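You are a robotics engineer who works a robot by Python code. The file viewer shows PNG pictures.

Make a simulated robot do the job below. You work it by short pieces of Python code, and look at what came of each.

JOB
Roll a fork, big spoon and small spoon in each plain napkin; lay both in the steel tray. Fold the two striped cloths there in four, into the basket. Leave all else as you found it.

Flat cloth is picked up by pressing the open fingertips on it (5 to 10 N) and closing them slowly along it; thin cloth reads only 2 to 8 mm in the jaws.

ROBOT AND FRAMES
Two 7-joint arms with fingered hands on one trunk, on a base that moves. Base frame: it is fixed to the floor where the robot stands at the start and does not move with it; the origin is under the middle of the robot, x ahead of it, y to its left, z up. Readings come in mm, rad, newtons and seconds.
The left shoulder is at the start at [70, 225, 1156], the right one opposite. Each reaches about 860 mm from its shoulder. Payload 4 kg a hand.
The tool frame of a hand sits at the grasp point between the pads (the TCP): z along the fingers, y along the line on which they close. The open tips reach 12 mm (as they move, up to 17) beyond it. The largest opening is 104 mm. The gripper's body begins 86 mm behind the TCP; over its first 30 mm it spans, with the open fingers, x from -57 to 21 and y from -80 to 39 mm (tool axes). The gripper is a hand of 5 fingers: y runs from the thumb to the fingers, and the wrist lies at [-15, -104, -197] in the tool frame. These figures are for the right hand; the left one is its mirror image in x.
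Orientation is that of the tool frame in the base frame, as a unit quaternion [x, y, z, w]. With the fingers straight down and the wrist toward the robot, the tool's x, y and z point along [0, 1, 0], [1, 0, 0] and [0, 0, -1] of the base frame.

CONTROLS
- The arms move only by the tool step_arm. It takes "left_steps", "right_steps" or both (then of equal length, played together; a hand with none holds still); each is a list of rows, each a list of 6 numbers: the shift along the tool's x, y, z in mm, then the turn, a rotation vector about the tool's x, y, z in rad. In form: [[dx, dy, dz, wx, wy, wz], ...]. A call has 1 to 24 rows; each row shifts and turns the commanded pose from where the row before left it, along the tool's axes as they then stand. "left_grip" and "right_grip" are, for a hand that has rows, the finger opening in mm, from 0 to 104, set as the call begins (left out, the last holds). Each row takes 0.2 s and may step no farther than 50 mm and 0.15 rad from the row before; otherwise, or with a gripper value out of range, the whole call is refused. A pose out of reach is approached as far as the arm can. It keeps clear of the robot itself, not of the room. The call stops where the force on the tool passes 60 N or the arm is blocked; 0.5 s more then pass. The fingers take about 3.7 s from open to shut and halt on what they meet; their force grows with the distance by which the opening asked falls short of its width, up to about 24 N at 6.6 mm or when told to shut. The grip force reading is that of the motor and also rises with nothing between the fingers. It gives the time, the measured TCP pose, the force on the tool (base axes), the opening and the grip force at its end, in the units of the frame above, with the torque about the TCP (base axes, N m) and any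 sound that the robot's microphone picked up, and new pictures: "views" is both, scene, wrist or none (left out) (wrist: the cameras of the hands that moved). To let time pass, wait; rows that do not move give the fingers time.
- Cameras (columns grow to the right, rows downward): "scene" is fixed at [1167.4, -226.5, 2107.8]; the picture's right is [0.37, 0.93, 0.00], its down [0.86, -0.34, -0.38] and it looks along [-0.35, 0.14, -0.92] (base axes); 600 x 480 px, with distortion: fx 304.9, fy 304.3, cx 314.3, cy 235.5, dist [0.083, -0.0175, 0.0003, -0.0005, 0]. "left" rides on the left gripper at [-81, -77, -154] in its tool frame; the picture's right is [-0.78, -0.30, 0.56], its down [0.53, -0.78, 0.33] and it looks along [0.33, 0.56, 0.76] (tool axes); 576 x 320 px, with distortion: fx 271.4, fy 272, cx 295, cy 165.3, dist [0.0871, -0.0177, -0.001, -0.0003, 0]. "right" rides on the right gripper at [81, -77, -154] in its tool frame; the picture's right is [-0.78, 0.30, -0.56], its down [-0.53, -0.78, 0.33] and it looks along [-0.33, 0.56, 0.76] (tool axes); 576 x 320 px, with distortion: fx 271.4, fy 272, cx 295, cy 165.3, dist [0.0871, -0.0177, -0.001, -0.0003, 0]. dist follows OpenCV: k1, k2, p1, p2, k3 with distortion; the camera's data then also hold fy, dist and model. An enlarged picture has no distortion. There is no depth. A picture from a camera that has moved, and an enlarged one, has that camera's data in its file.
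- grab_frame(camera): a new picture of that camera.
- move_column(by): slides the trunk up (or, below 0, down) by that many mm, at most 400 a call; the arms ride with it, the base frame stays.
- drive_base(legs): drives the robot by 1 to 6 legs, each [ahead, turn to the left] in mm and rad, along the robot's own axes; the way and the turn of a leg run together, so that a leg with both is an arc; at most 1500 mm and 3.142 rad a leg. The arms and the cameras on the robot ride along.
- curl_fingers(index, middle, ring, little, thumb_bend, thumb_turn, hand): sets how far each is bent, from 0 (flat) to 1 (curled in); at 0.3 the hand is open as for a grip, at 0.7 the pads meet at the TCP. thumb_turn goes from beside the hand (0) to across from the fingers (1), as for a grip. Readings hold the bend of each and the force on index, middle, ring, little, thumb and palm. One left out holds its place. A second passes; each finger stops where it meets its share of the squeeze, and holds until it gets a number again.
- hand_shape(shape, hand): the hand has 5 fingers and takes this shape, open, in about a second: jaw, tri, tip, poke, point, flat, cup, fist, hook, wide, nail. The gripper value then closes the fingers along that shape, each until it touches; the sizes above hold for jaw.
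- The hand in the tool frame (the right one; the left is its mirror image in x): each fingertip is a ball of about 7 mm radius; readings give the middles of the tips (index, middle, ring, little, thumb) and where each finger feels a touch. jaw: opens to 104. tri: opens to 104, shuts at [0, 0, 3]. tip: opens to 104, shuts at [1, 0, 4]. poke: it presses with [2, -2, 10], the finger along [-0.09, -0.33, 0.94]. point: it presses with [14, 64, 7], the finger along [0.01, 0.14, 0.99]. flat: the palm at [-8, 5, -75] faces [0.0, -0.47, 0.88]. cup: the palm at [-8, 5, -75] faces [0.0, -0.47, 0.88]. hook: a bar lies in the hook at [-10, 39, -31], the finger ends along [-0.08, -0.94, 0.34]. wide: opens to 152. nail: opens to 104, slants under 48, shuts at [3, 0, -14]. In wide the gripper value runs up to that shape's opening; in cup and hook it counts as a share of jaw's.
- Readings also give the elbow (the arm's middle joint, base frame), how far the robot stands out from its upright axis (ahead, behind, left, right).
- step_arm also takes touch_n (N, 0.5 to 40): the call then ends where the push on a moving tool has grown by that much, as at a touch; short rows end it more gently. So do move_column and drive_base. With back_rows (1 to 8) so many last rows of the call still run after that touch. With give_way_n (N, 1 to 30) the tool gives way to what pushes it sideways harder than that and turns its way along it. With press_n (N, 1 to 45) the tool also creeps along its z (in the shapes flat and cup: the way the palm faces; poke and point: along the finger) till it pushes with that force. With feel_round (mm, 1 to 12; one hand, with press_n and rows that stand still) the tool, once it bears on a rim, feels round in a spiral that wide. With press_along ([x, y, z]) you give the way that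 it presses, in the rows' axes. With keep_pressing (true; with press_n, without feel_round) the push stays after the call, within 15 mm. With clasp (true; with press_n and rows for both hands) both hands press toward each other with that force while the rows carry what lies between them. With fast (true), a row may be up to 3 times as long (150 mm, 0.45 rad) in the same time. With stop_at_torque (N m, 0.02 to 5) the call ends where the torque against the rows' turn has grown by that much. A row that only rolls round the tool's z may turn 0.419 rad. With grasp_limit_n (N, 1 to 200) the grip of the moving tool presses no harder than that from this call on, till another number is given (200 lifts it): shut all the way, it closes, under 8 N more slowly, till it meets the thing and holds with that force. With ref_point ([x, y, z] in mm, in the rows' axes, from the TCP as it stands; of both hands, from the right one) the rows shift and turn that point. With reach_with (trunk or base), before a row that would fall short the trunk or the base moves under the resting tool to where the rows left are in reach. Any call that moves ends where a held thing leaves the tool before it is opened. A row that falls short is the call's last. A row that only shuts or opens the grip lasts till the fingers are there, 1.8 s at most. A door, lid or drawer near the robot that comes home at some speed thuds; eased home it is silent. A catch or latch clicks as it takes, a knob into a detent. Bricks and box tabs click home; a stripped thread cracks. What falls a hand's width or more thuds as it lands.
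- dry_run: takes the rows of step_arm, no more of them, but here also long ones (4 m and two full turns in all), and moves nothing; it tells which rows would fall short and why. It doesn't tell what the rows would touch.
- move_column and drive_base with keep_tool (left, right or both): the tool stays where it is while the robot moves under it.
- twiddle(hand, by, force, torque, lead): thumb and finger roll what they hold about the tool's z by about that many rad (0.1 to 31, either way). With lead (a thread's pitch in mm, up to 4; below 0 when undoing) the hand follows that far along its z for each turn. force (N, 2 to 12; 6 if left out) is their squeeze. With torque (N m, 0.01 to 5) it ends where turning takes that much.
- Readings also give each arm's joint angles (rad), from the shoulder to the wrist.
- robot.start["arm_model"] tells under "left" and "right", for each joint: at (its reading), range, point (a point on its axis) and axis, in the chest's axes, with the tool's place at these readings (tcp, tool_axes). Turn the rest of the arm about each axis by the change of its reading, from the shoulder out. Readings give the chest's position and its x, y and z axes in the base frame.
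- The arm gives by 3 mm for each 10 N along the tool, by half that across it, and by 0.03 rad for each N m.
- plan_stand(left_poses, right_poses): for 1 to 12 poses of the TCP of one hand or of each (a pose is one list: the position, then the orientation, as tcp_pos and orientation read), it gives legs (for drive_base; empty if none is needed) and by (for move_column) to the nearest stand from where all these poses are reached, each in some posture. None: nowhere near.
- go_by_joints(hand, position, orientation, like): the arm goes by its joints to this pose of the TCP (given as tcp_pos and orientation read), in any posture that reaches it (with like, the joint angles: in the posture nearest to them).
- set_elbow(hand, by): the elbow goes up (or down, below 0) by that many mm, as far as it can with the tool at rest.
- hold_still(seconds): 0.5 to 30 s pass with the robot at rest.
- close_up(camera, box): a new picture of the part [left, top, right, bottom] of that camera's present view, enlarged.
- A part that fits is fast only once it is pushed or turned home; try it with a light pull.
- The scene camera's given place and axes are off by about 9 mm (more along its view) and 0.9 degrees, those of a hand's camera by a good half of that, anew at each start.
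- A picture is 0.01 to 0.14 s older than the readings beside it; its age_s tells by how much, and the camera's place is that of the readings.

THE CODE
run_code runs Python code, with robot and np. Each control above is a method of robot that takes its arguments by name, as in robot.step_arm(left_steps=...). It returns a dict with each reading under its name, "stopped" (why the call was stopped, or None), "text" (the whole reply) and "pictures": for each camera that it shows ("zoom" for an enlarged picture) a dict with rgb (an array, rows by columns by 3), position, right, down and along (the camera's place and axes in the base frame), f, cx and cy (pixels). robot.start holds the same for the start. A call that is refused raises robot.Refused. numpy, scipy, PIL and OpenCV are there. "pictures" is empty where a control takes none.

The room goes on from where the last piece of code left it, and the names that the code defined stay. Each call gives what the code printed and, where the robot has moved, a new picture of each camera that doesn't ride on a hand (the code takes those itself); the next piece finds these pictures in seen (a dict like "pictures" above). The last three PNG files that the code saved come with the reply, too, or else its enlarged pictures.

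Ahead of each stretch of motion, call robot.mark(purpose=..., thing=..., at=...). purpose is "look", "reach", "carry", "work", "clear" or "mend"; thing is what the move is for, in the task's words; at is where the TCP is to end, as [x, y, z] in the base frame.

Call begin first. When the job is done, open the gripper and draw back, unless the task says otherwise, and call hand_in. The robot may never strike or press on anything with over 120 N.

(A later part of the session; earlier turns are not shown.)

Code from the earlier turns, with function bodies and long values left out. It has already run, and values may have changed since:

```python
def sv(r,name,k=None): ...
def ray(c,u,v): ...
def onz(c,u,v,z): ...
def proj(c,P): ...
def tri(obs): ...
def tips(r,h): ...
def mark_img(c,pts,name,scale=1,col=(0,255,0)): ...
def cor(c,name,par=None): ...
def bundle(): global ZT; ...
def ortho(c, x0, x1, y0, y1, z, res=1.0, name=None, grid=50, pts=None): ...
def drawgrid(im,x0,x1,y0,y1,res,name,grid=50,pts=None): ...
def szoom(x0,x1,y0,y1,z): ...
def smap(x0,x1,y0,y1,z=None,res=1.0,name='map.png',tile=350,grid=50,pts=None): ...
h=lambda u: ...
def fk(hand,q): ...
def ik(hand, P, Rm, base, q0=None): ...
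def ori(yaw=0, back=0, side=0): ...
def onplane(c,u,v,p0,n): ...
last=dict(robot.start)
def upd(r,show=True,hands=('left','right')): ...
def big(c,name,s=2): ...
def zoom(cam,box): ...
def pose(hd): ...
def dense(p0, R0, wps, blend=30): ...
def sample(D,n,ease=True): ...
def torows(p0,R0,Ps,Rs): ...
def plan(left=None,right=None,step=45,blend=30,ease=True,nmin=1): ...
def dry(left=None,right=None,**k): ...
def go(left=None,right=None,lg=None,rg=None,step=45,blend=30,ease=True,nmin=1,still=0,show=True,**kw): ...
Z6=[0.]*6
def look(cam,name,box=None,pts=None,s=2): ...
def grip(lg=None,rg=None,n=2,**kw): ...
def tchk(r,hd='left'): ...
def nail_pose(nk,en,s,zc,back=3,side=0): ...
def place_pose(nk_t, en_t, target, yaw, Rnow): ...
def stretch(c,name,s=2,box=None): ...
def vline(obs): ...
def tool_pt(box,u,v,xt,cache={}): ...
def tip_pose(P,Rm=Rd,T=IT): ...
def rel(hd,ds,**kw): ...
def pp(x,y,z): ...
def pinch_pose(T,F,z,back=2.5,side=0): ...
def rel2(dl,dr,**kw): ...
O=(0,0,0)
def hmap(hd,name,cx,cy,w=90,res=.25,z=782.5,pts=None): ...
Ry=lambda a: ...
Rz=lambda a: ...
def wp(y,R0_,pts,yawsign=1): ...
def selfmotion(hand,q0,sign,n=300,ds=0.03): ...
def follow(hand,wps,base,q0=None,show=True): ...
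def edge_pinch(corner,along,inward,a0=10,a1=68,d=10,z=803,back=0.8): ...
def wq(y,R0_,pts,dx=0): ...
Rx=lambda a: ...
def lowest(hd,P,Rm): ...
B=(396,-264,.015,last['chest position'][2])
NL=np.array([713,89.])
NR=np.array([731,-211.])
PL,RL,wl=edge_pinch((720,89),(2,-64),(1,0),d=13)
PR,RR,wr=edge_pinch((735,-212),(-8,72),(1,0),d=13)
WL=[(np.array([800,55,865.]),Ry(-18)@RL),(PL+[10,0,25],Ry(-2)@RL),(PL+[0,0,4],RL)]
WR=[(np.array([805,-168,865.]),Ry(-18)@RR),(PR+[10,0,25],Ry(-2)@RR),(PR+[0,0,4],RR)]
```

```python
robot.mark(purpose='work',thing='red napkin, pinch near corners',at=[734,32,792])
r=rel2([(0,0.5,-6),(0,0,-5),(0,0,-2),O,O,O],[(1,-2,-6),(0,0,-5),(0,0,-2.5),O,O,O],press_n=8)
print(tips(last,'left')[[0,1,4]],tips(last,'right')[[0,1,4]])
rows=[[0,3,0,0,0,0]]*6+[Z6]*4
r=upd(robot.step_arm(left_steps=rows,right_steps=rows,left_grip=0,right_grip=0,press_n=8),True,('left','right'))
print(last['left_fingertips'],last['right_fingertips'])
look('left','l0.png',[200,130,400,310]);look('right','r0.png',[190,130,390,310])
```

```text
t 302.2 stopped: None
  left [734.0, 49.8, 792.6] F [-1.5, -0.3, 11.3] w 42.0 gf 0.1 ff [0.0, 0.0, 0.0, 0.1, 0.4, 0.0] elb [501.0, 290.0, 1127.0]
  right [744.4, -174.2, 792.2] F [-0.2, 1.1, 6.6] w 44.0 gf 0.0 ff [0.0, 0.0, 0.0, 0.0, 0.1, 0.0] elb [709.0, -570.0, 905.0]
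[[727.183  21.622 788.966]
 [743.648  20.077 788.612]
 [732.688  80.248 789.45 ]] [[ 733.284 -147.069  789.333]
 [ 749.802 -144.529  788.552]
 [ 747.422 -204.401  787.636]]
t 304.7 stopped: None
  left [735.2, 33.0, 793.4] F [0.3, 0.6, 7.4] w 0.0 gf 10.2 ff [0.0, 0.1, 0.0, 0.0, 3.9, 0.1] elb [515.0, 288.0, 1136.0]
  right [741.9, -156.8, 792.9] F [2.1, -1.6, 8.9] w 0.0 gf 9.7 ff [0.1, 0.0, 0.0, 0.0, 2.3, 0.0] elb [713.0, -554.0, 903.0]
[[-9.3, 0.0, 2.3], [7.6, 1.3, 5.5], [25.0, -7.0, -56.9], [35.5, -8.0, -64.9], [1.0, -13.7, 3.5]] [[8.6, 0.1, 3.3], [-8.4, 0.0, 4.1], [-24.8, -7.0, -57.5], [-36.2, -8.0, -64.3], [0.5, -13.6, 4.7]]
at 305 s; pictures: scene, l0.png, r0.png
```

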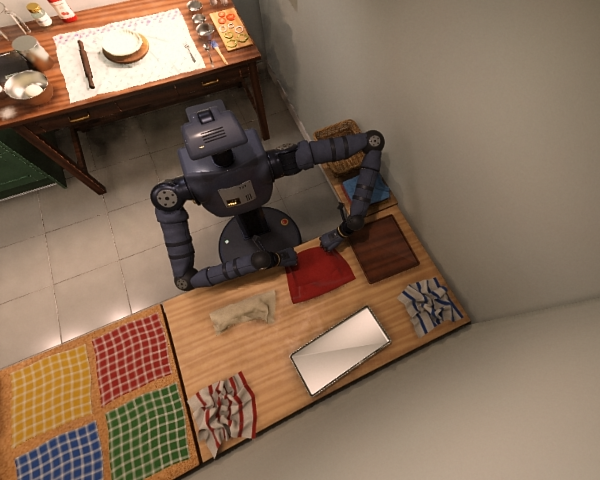

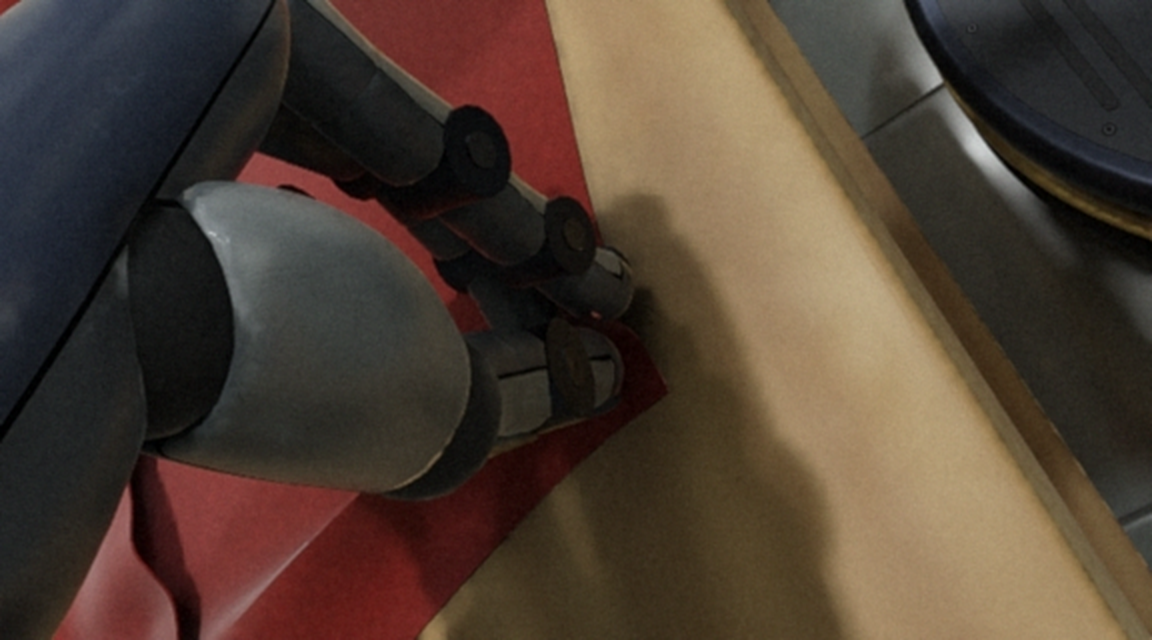

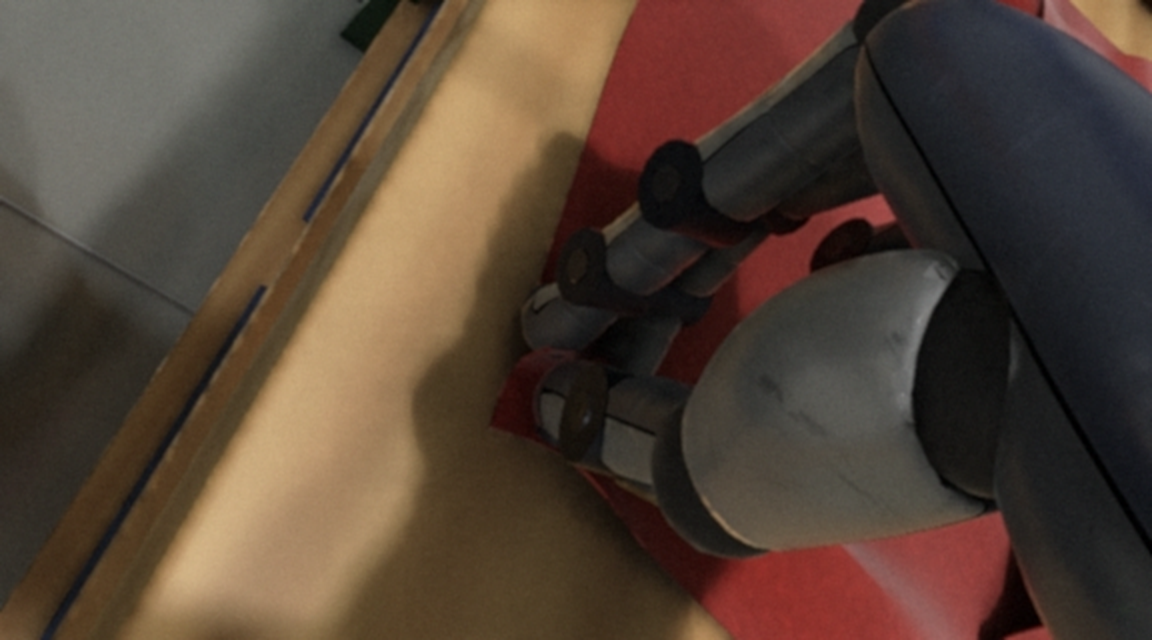

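```python
robot.mark(purpose='work',thing='red napkin, draw the near edge up',at=[660,33,812])
r=rel2([(0,0,6),(-1,0,9),(-2,0,9)],[(0,0,6),(-1,0,9),(-2,0,9)])
print(last['left_fingertips'],last['right_fingertips'])
look('left','l0.png');look('right','r0.png')
```

```text
t 305.9 stopped: None
  left [731.7, 33.3, 814.3] F [0.3, 0.4, -0.6] w 0.0 gf 9.6 ff [0.1, 0.1, 0.1, 0.1, 0.0, 0.1] elb [497.0, 291.0, 1130.0]
  right [738.8, -156.5, 813.1] F [2.2, 1.0, -1.7] w 0.0 gf 9.6 ff [0.0, 0.0, 0.1, 0.1, 0.0, 0.0] elb [719.0, -553.0, 910.0]
[[-9.3, 0.0, 2.3], [6.5, 2.3, 5.7], [24.8, -4.2, -65.9], [37.3, -6.3, -69.8], [-0.4, -11.0, 4.0]] [[10.2, -1.1, 3.4], [-9.5, 0.1, 3.5], [-24.5, -4.8, -65.2], [-36.6, -5.8, -70.3], [0.0, -10.8, 4.9]]
at 306 s; pictures: scene, l0.png, r0.png
```

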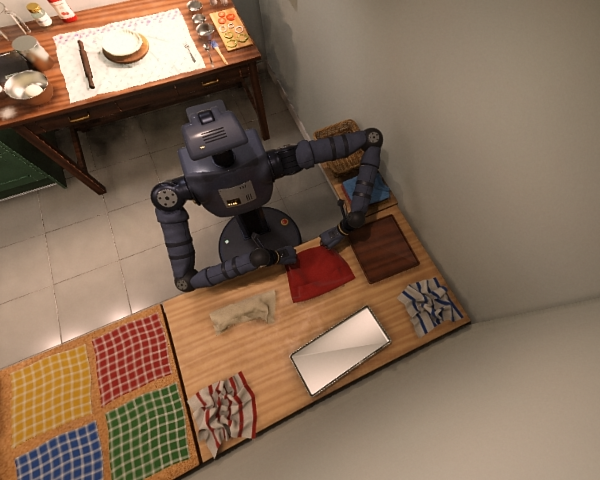

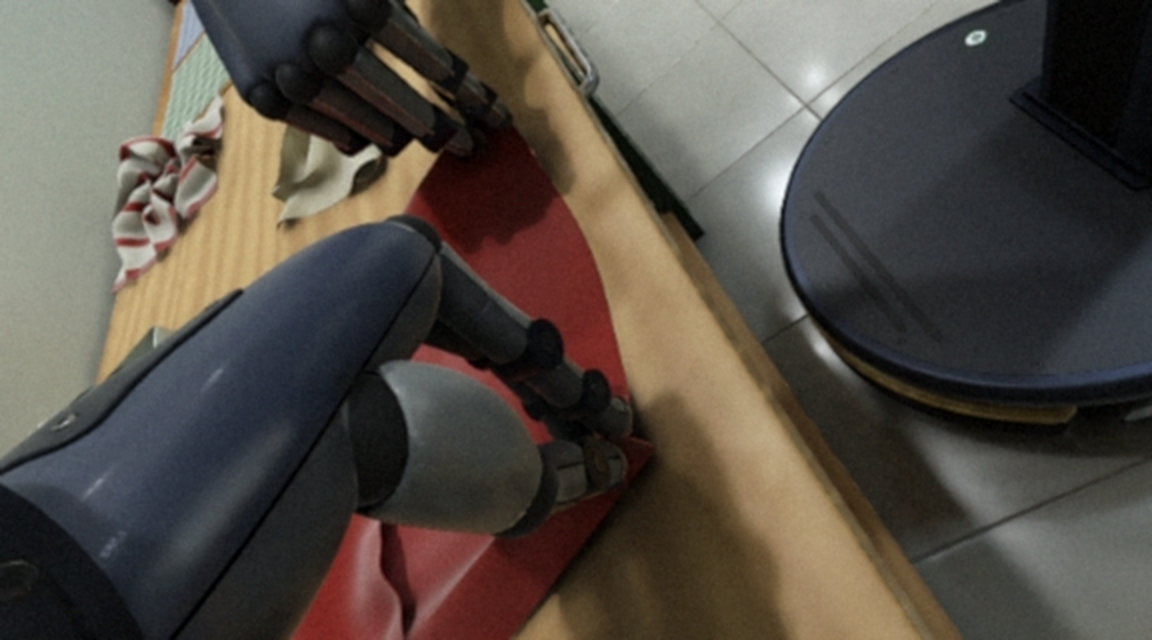

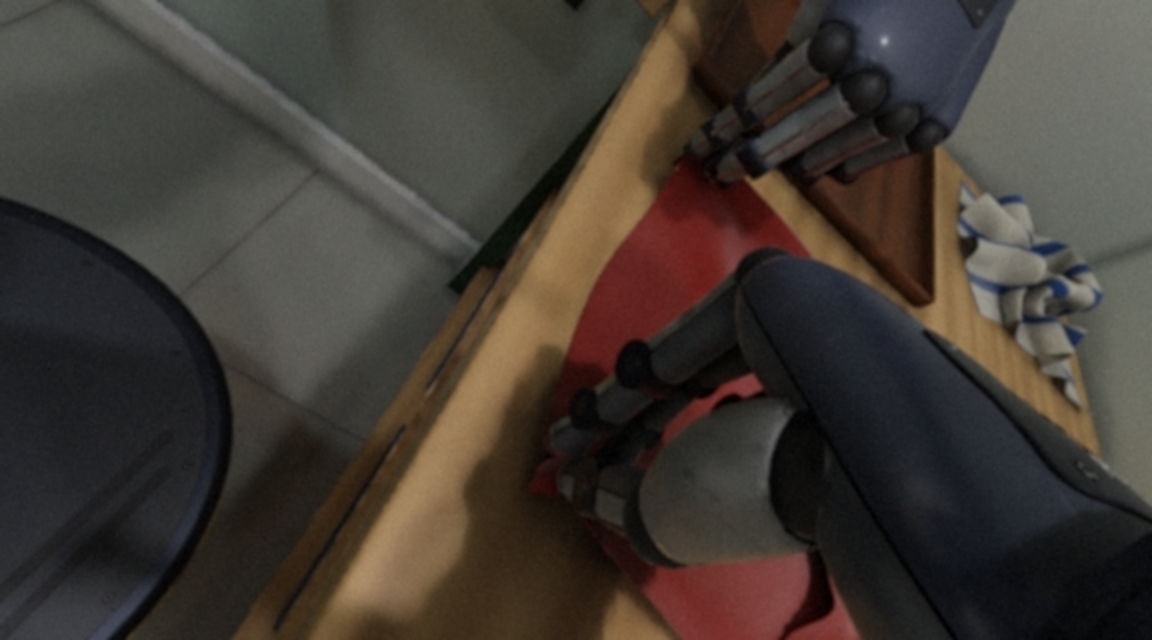

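```python
pl,Rl=pose('left');pr,Rr=pose('right')
WL=[(np.array([658,33,818.]),Rl)];WR=[(np.array([664,-157,818.]),Rz(-4)@Rr)]
dry(left=WL,right=WR)
r=go(left=WL,right=WR,step=20)
print(last['left_fingertips'],last['right_fingertips'],last['left_joint angles'])
o=selfmotion('left',last['left_joint angles'],-1)
for q,e in o[::10][:12]+o[-1:]: print(q.round(2),(e+np.array(last['chest position'])).round())
smap(620,940,-240,130,790,0.4,'m1.png')
```

```text
2 rows; every row is in reach
left fingertips at the last pose, as now bent (base frame): [[649.0, 32.0, 816.0], [665.0, 31.0, 814.0], [683.0, 39.0, 885.0], [695.0, 41.0, 890.0], [658.0, 45.0, 814.0]]
right fingertips at the last pose, as now bent (base frame): [[654.0, -159.0, 815.0], [674.0, -157.0, 814.0], [690.0, -162.0, 884.0], [702.0, -162.0, 888.0], [665.0, -168.0, 814.0]]
t 307.5 stopped: None
  left [658.2, 33.0, 818.3] F [0.9, -1.8, 0.0] w 0.0 gf 10.1 ff [0.0, 0.0, 0.0, 0.1, 0.0, 0.0] elb [389.0, 272.0, 1027.0]
  right [664.3, -157.6, 817.7] F [-0.2, 1.2, -0.4] w 0.0 gf 10.0 ff [0.1, 0.0, 0.1, 0.0, 0.0, 0.1] elb [703.0, -547.0, 890.0]
[[-9.3, 0.0, 2.3], [6.5, 2.3, 5.7], [24.5, -4.4, -65.9], [36.5, -6.4, -70.5], [-0.4, -11.0, 4.0]] [[10.2, -1.1, 3.4], [-9.5, 0.1, 3.5], [-25.1, -4.2, -65.8], [-36.6, -5.8, -70.3], [0.0, -10.8, 4.9]] [-0.808, 1.194, 0.572, 2.323, 1.794, -1.246, -1.154]
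[-0.79  1.18  0.56  2.32  1.79 -1.26 -1.15] [ 396.  271. 1023.]
[-0.61  1.04  0.48  2.32  1.72 -1.42 -1.12] [390. 251. 977.]
[-0.47  0.88  0.46  2.32  1.65 -1.61 -1.1 ] [390. 222. 927.]
[-0.34  0.71  0.47  2.32  1.58 -1.82 -1.09] [400. 183. 880.]
[-0.23  0.54  0.5   2.32  1.5  -2.02 -1.1 ] [418. 139. 841.]
[-0.23  0.54  0.5   2.32  1.5  -2.02 -1.1 ] [418. 139. 841.]
at 308 s; pictures: scene, m1.png
```

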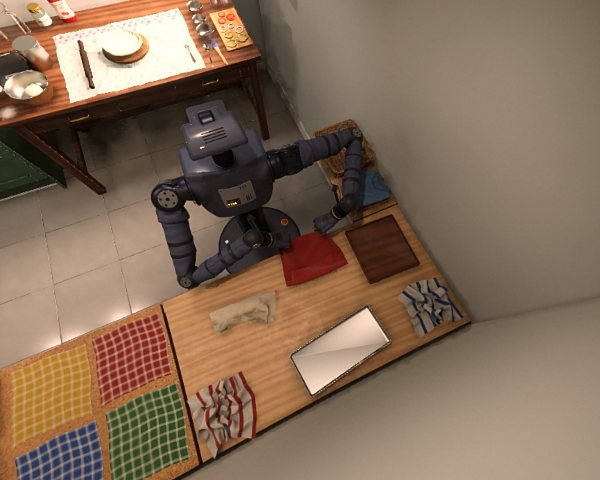

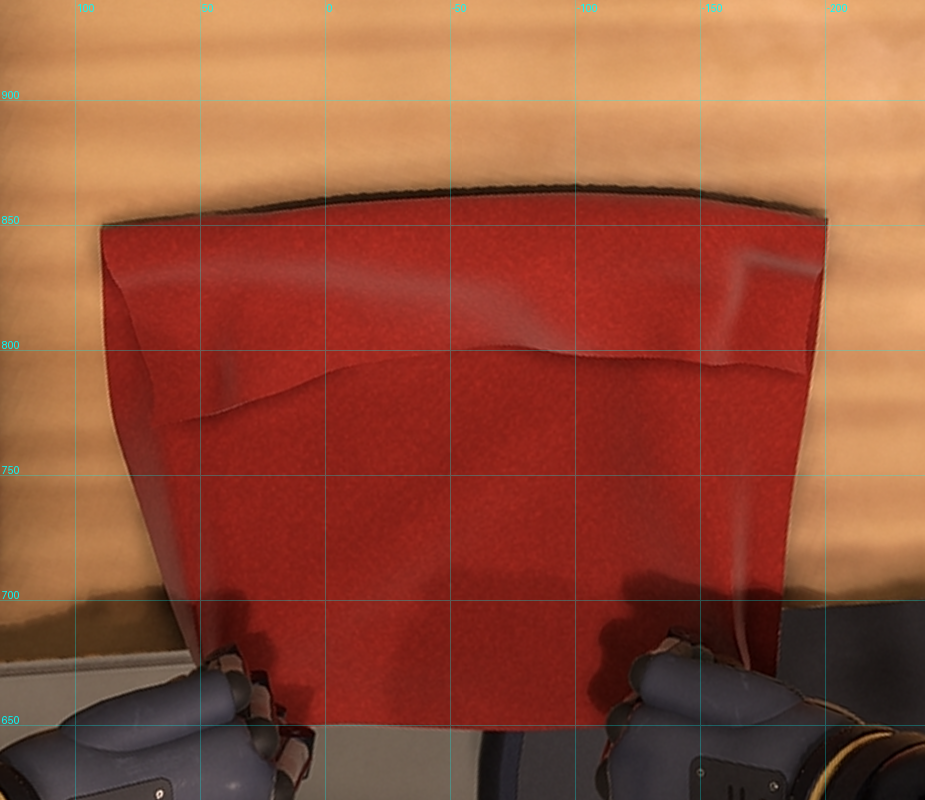

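```python
pl,Rl=pose('left');pr,Rr=pose('right')
pts=[(700,862,0,5),(760,900,5,12),(825,912,12,20),(880,895,22,28),(918,862,30,30),(936,830,35,30)]
WL=wp(33,Rl,pts,1);WR=wp(-157,Rr,[(x+5,z,a,w) for x,z,a,w in pts],-1)
dry(left=WL,right=WR)
B=(396,-264,.015,last['chest position'][2])
for x in follow('left',WL,B): print(x)
follow('right',WR,B);
```

```text
10 rows; every row is in reach
left fingertips at the last pose, as now bent (base frame): [[928.0, 29.0, 833.0], [939.0, 36.0, 823.0], [989.0, 51.0, 874.0], [999.0, 59.0, 873.0], [928.0, 44.0, 831.0]]
right fingertips at the last pose, as now bent (base frame): [[932.0, -153.0, 834.0], [946.0, -161.0, 823.0], [996.0, -172.0, 873.0], [1006.0, -180.0, 871.0], [935.0, -166.0, 831.0]]
left [0.0, 0.0, 0.0, 0.0, 12.4, 50.8] [-1.11  2.48  0.47  1.32  2.82 -1.05 -0.94] [ 706.  162. 1218.]
(0.0, array([-0.72,  1.34,  0.6 ,  2.28,  1.9 , -1.2 , -1.01]), array([ 428.,  285., 1056.]))
(0.0, array([-0.75,  1.66,  0.64,  2.1 ,  2.13, -1.07, -0.91]), array([ 497.,  290., 1135.]))
(0.0, array([-0.89,  1.94,  0.71,  1.85,  2.33, -1.02, -0.86]), array([ 569.,  267., 1186.]))
(0.0, array([-1.08,  2.18,  0.76,  1.55,  2.48, -1.07, -0.81]), array([ 640.,  228., 1198.]))
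(12.4, array([-1.11,  2.45,  0.51,  1.3 ,  2.82, -1.09, -0.97]), array([ 700.,  170., 1215.]))
(50.8, array([-1.11,  2.48,  0.47,  1.32,  2.82, -1.05, -0.94]), array([ 706.,  162., 1218.]))
right [0.0, 0.0, 0.0, 0.0, 0.0, 0.0] [ 1.15 -0.09 -0.9   0.74  1.37 -1.51 -0.24] [ 772. -437.  993.]
at 308 s; pictures: scene
```

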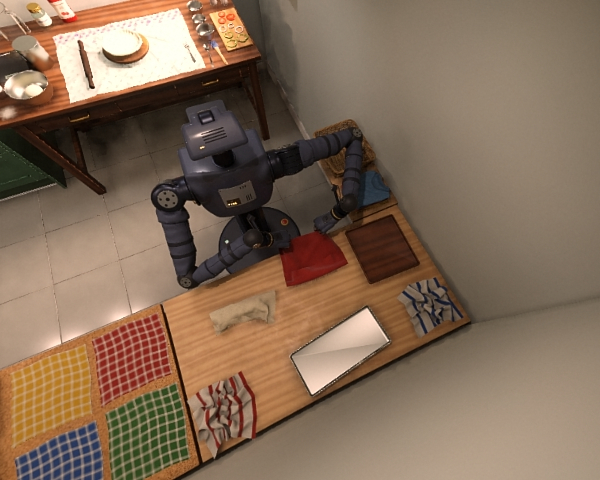

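```python
robot.mark(purpose='work',thing='red napkin, roll the near edge over the cutlery',at=[936,33,830])
r=upd(robot.set_elbow(hand='left',by=-70),True,('left',))
r=robot.dry_run(**{hd+'_steps':v for hd,v in plan(WL,WR).items()});print(r['text'][:200])
if 'every row' in r['text']:
    r=go(left=WL[:5],right=WR[:5],step=25)
    print(last['left_fingertips'],last['right_fingertips'],last['left_joint angles'])
    smap(740,1020,-240,130,800,0.4,'m1.png');look('left','l0.png');look('right','r0.png')
```

```text
t 308.5 stopped: None
  left [658.6, 32.7, 818.4] F [1.0, -1.1, 0.9] w 0.0 gf 10.0 ff [0.0, 0.0, 0.0, 0.1, 0.1, 0.0] elb [381.0, 241.0, 959.0]
every row is in reach
left fingertips at the last pose, as now bent (base frame): [[927.0, 29.0, 832.0], [938.0, 35.0, 822.0], [989.0, 51.0, 873.0], [999.0, 59.0, 872.0], [928.0, 43.0, 830.0]]
right f
t 312.3 stopped: None
  left [917.6, 33.6, 861.8] F [0.7, 1.8, -1.1] w 0.0 gf 10.1 ff [0.1, 0.0, 0.0, 0.0, 0.0, 0.0] elb [678.0, 175.0, 984.0]
  right [922.2, -156.9, 863.4] F [-0.7, 2.7, -0.2] w 0.0 gf 10.1 ff [0.0, 0.0, 0.0, 0.0, 0.1, 0.0] elb [770.0, -470.0, 981.0]
[[-9.3, 0.0, 2.3], [6.5, 2.3, 5.7], [24.5, -4.4, -65.9], [36.5, -6.4, -70.5], [-0.4, -11.0, 4.0]] [[9.9, 0.4, 3.3], [-9.5, 0.1, 3.5], [-25.1, -4.2, -65.8], [-36.6, -5.8, -70.3], [0.0, -10.8, 4.9]] [0.963, 0.724, -0.644, 1.225, 1.55, -1.806, -0.527]
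at 312 s; pictures: scene, m1.png, l0.png, r0.png
```

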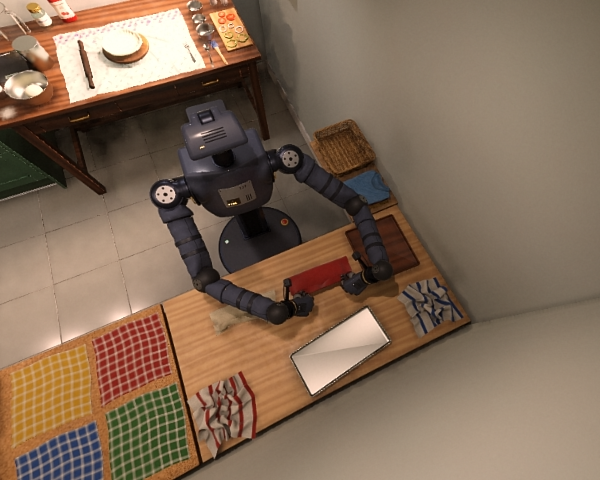

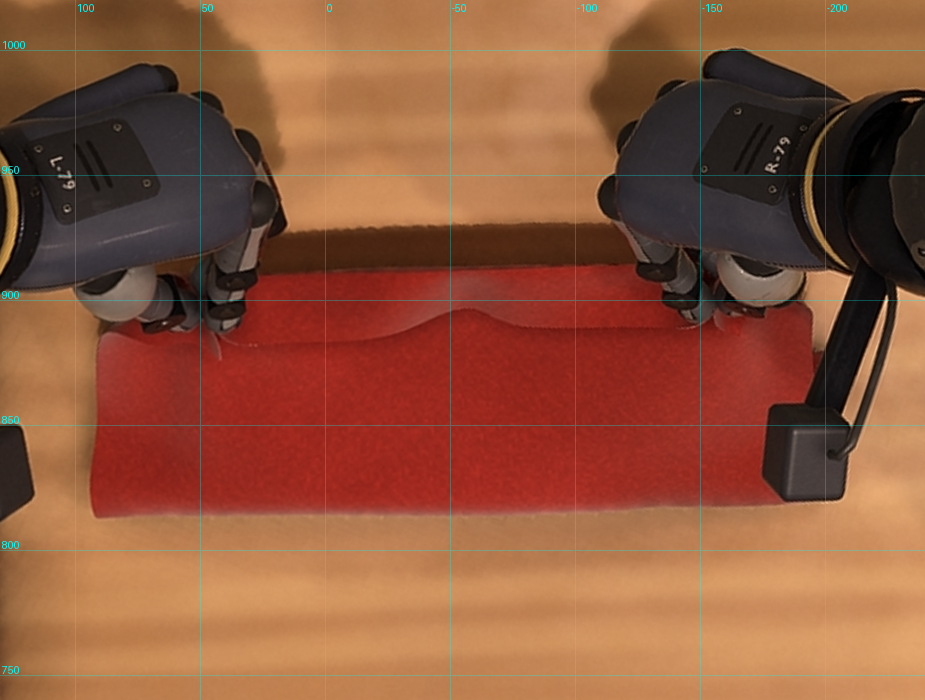

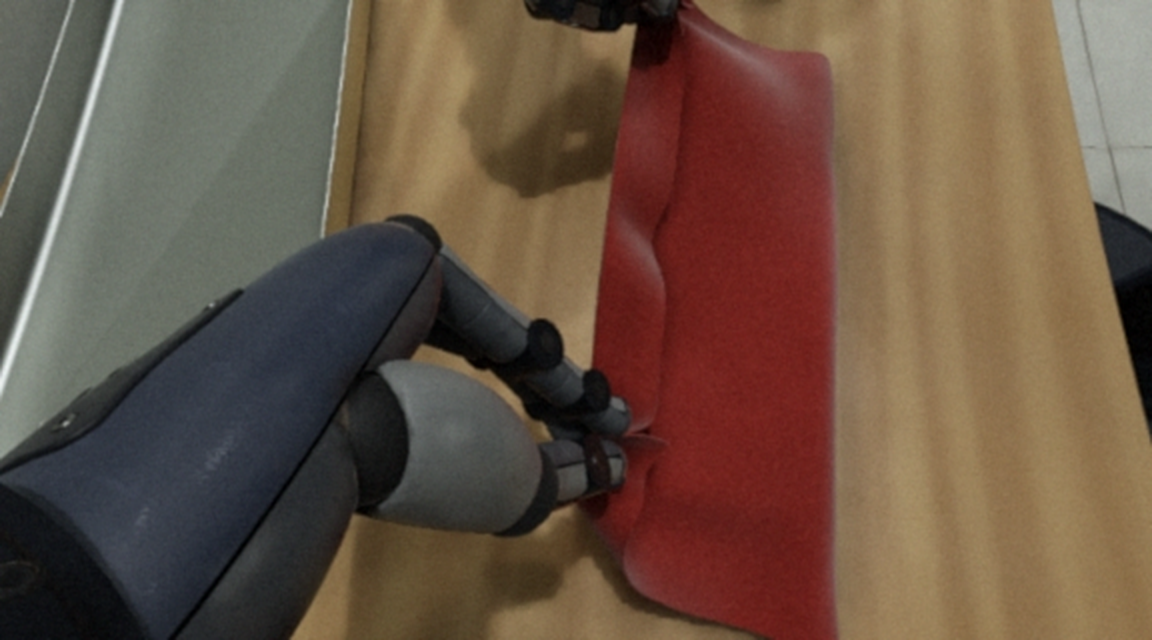

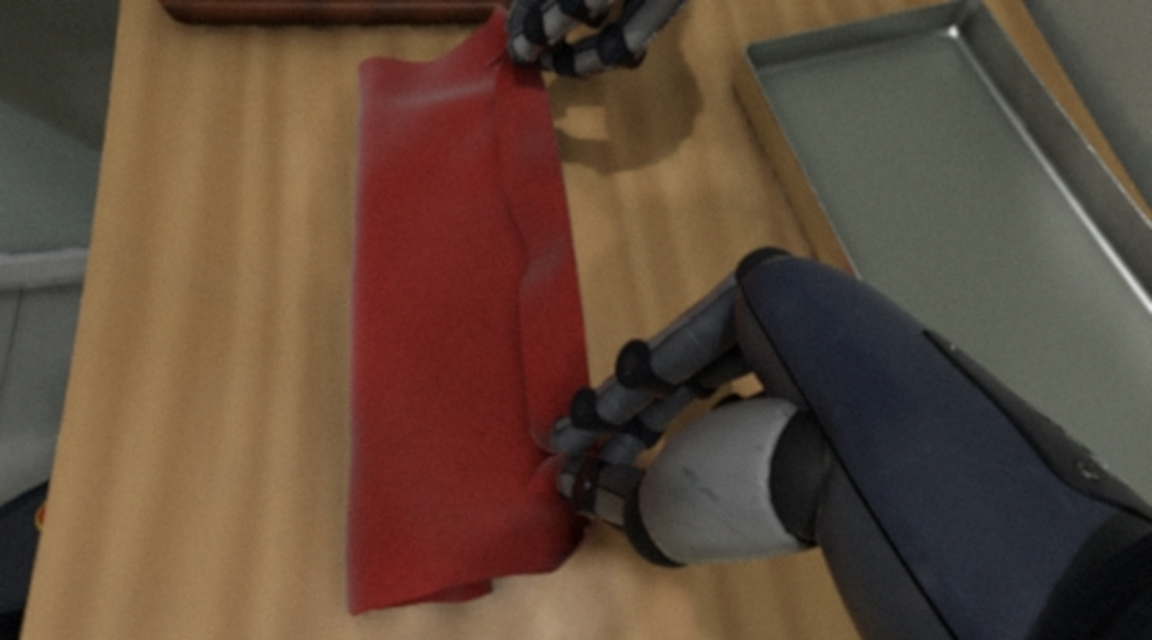

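```python
pts=[(932,844,33,30),(946,827,37,30)]
WL=wp(34,Rl,pts,1);WR=wp(-158,Rr,[(x+4,z,a,w) for x,z,a,w in pts],-1)
dry(left=WL,right=WR)
r=go(left=WL,right=WR,step=18)
smap(740,1020,-240,130,800,0.4,'m1.png');look('left','l0.png');look('right','r0.png')
```

```text
2 rows; every row is in reach
left fingertips at the last pose, as now bent (base frame): [[938.0, 29.0, 829.0], [949.0, 35.0, 819.0], [1001.0, 51.0, 868.0], [1011.0, 59.0, 867.0], [938.0, 44.0, 827.0]]
right fingertips at the last pose, as now bent (base frame): [[941.0, -154.0, 830.0], [955.0, -163.0, 818.0], [1006.0, -174.0, 867.0], [1017.0, -181.0, 864.0], [944.0, -168.0, 826.0]]
t 313.7 stopped: None
  left [945.8, 33.4, 827.5] F [0.0, 1.5, -0.9] w 0.0 gf 10.3 ff [0.1, 0.0, 0.1, 0.0, 0.1, 0.1] elb [719.0, 131.0, 993.0]
  right [950.5, -157.6, 826.6] F [0.5, -0.2, -1.7] w 0.0 gf 9.8 ff [0.0, 0.0, 0.0, 0.0, 0.0, 0.0] elb [778.0, -421.0, 1021.0]
at 314 s; pictures: scene, m1.png, l0.png, r0.png
```

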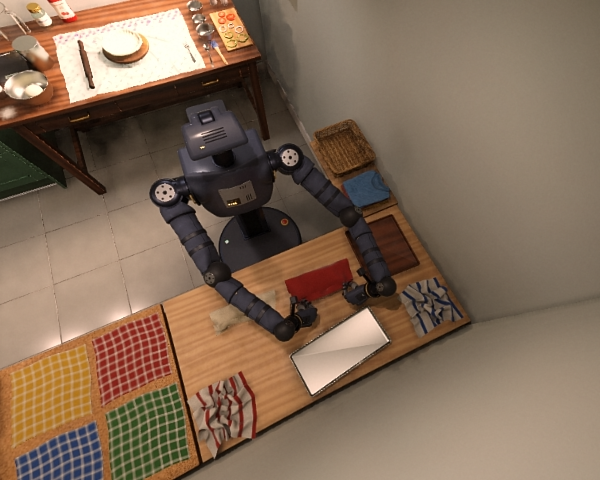

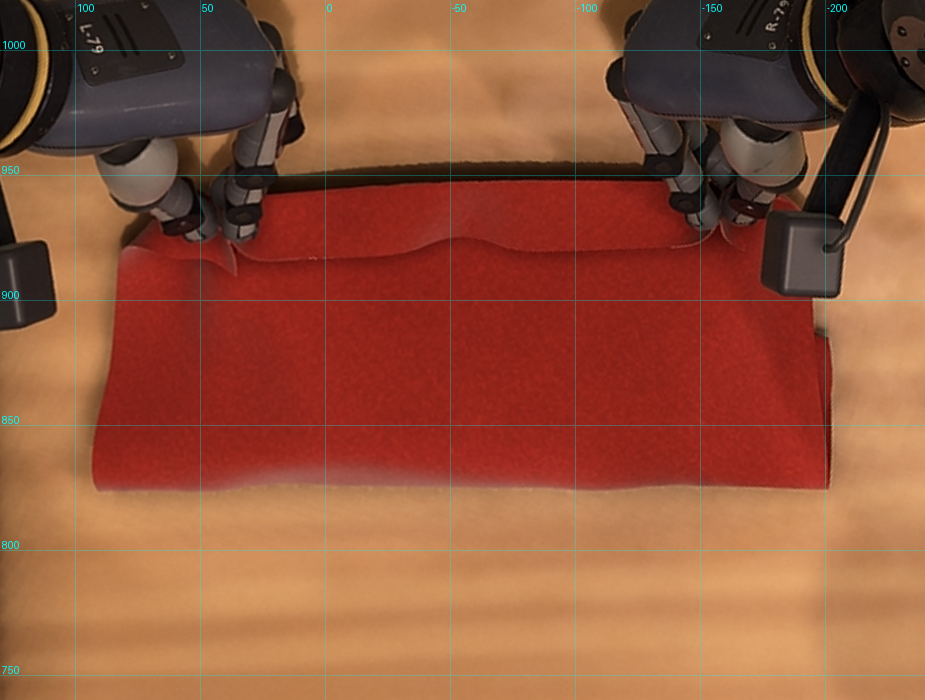

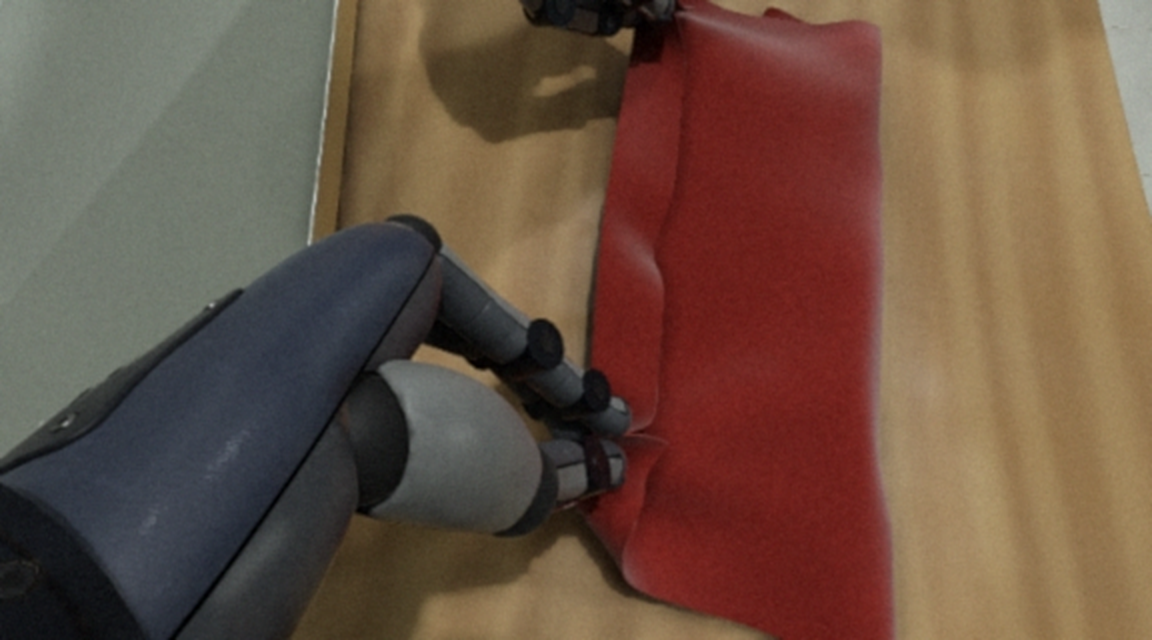

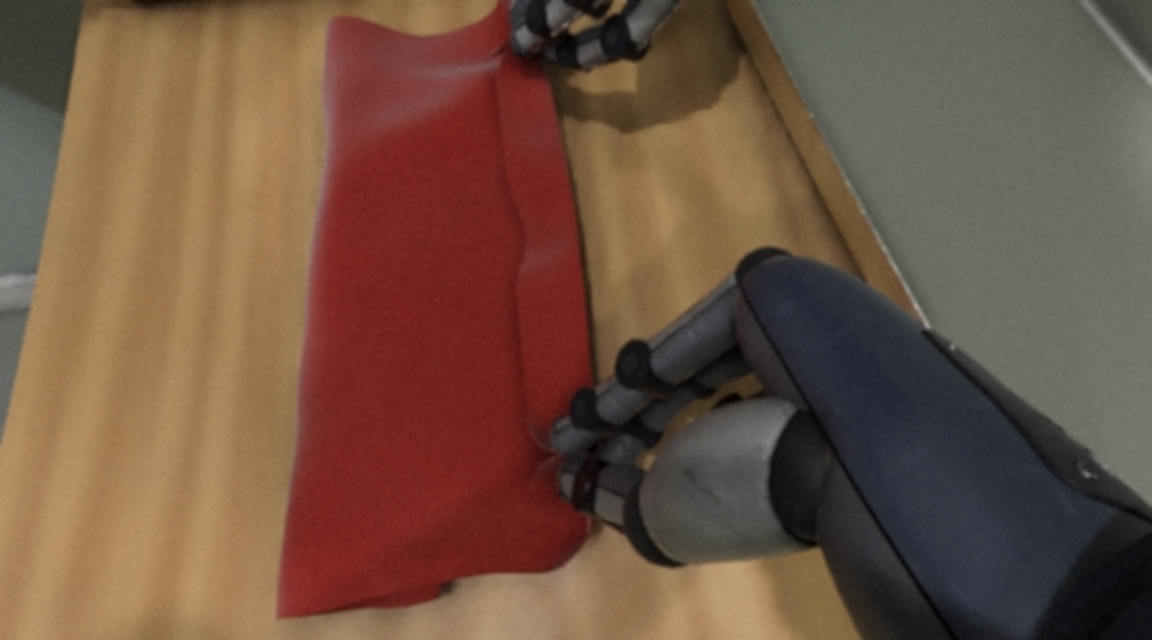

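```python
robot.mark(purpose='clear',thing='red napkin',at=[930,70,900])
pl,Rl2=pose('left');pr,Rr2=pose('right')
r=grip(lg=26,rg=26,n=4)
WL=[(pl+[4,8,20],Rl2),(np.array([925,75,905.]),Ry(10)@Rz(45)@Rl)]
WR=[(pr+[2,-8,20],Rr2),(np.array([915,-215,905.]),Ry(10)@Rz(-45)@Rr)]
r=go(left=WL,right=WR,step=30)
smap(760,1040,-240,130,795,0.4,'m1.png')
look('right','r.png');look('left','l.png')
```

```text
t 315.4 stopped: None
  left [945.8, 33.5, 827.4] F [0.0, 2.1, -0.9] w 26.0 gf 0.0 ff [0.0, 0.1, 0.0, 0.0, 0.0, 0.0] elb [718.0, 132.0, 993.0]
  right [950.8, -158.0, 826.7] F [0.4, -1.0, -1.9] w 24.6 gf 0.1 ff [0.0, 0.0, 0.0, 0.0, 0.1, 0.0] elb [779.0, -422.0, 1021.0]
t 317.3 stopped: None
  left [925.9, 74.7, 905.0] F [0.7, -0.5, -0.7] w 26.0 gf 0.1 ff [0.0, 0.0, 0.0, 0.0, 0.0, 0.0] elb [614.0, 230.0, 995.0]
  right [914.6, -214.8, 905.1] F [0.9, 1.0, -1.9] w 24.6 gf 0.1 ff [0.0, 0.0, 0.0, 0.0, 0.0, 0.1] elb [773.0, -581.0, 1026.0]
at 317 s; pictures: scene, m1.png, r.png, l.png
```

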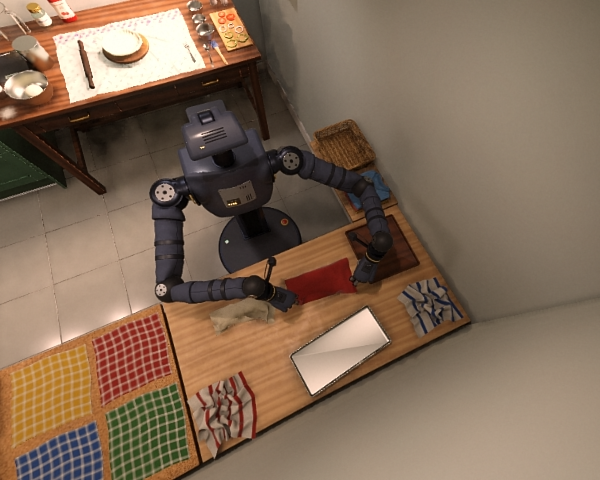

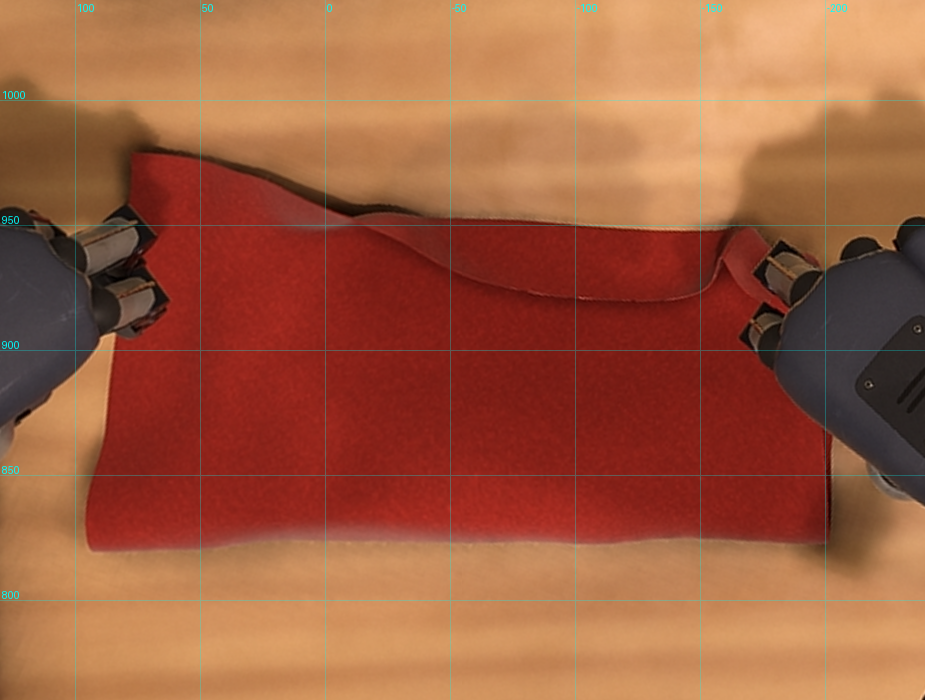

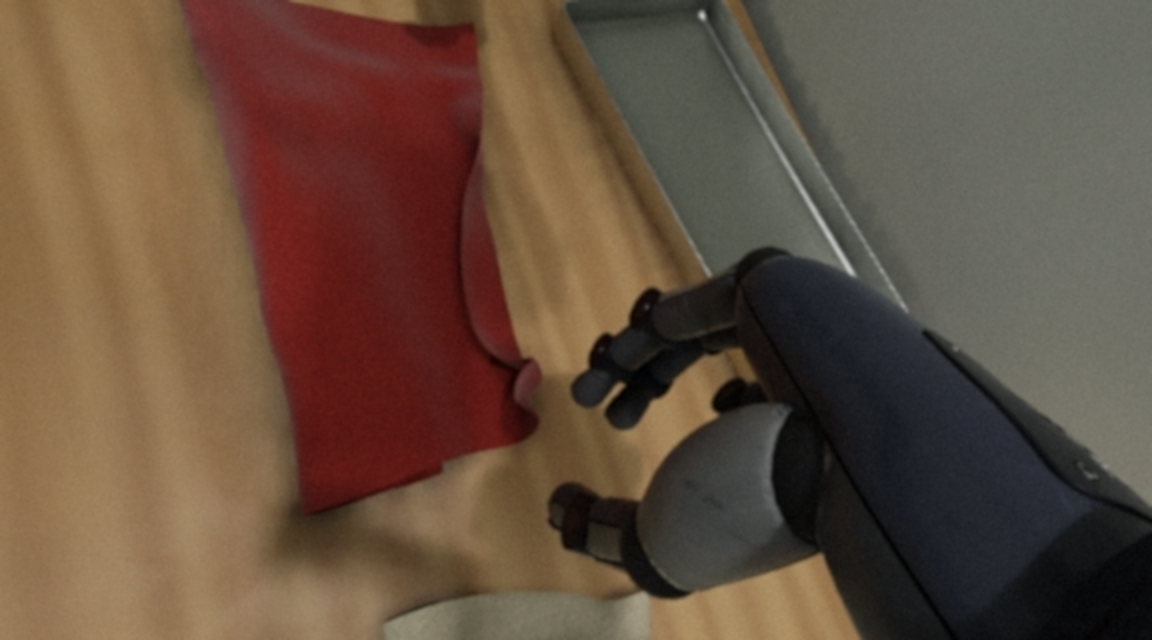

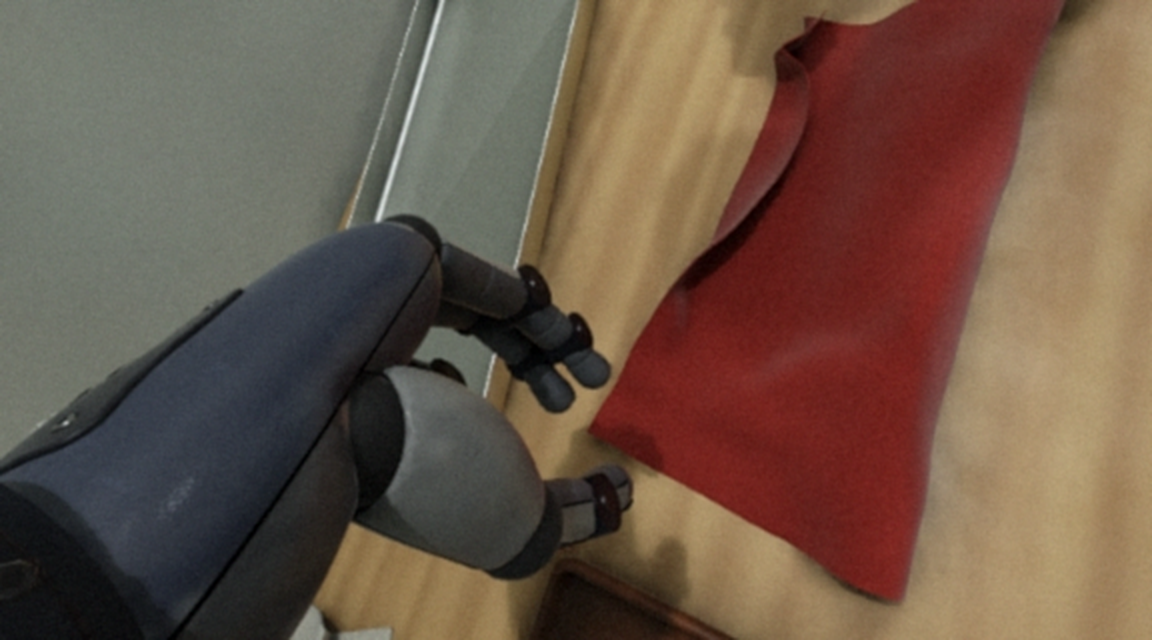

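```python
smap(1020,1320,-320,160,804,0.5,'m1.png')
hmap('left','h1.png',890,-20,120,res=.35,z=795);hmap('right','h2.png',890,-90,120,res=.35,z=795)
```

```text
at 317 s; pictures: m1.png, h1.png, h2.png
```

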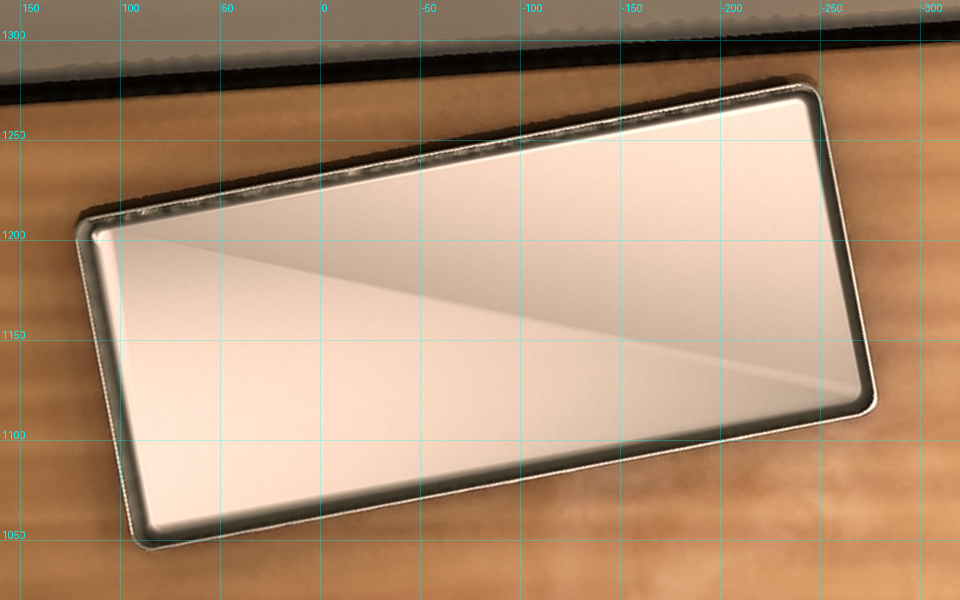

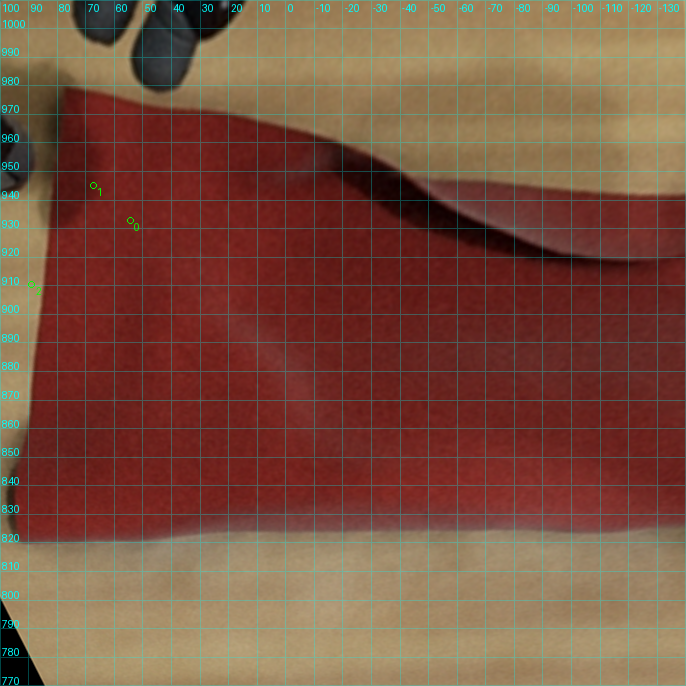

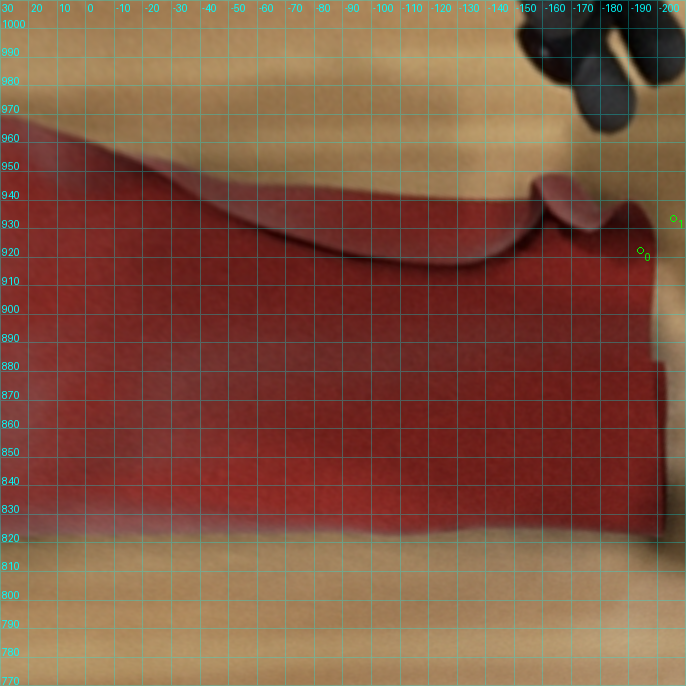

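```python
TC=np.array([1162.,-78,0]);tn=np.array([np.cos(np.radians(10.7)),np.sin(np.radians(10.7)),0]);tu=np.array([-tn[1],tn[0],0])
robot.mark(purpose='reach',thing='red napkin roll',at=[855,-54,795])
r=upd(robot.hand_shape(shape='jaw',hand='left'),True,('left',))
G=np.array([855,-54,795.]);RG=ori(0,2)
WL=[(np.array([880,-20,890.]),ori(-12,2)),(G+[0,0,35],RG)]
WR=[(np.array([860,-480,960.]),ori(25,10)),(np.array([850,-620,950.]),ori(5,15))]
dry(left=WL,right=WR)
r=go(left=WL,right=WR,lg=74,rg=45,step=40,still=1)
print(tips(last,'left'),last['left_joint angles'],last['right_joint angles'])
hmap('left','h1.png',870,-50,100,res=.3,z=790,pts=tips(last,'left'));look('left','l.png')
smap(780,1020,-580,-220,795,0.4,'m1.png')
```

```text
t 318.2 stopped: None
  left [925.8, 74.6, 904.8] F [0.7, -0.5, -0.7] w 101.0 gf 0.0 ff [0.0, 0.0, 0.1, 0.0, 0.0, 0.1] elb [614.0, 230.0, 995.0]
12 rows; every row is in reach
left fingertips at the last pose, as now bent (base frame): [[912.0, -60.0, 829.0], [913.0, -43.0, 828.0], [906.0, -26.0, 830.0], [903.0, -10.0, 847.0], [796.0, -54.0, 826.0]]
right fingertips at the last pose, as now bent (base frame): [[868.0, -610.0, 953.0], [870.0, -627.0, 953.0], [830.0, -646.0, 1003.0], [828.0, -657.0, 1010.0], [829.0, -621.0, 943.0]]
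t 321.2 stopped: None
  left [854.8, -53.8, 829.8] F [0.2, -1.7, -0.6] w 74.1 gf 0.2 ff [0.1, 0.0, 0.0, 0.0, 0.0, 0.0] elb [579.0, 205.0, 924.0]
  right [848.2, -620.6, 951.4] F [-0.1, 1.1, 0.5] w 41.1 gf 0.1 ff [0.0, 0.0, 0.0, 0.0, 0.0, 0.1] elb [439.0, -815.0, 1153.0]
[[899.118 -60.184 827.295]
 [898.849 -41.983 827.837]
 [898.083 -26.974 831.773]
 [898.042 -11.637 844.535]
 [810.238 -54.239 824.712]] [0.494, 0.859, -0.679, 2.309, 0.49, -1.543, 0.939] [0.955, 1.775, -1.023, 2.367, 0.942, -0.737, 0.892]
at 321 s; pictures: scene, h1.png, l.png, m1.png
```

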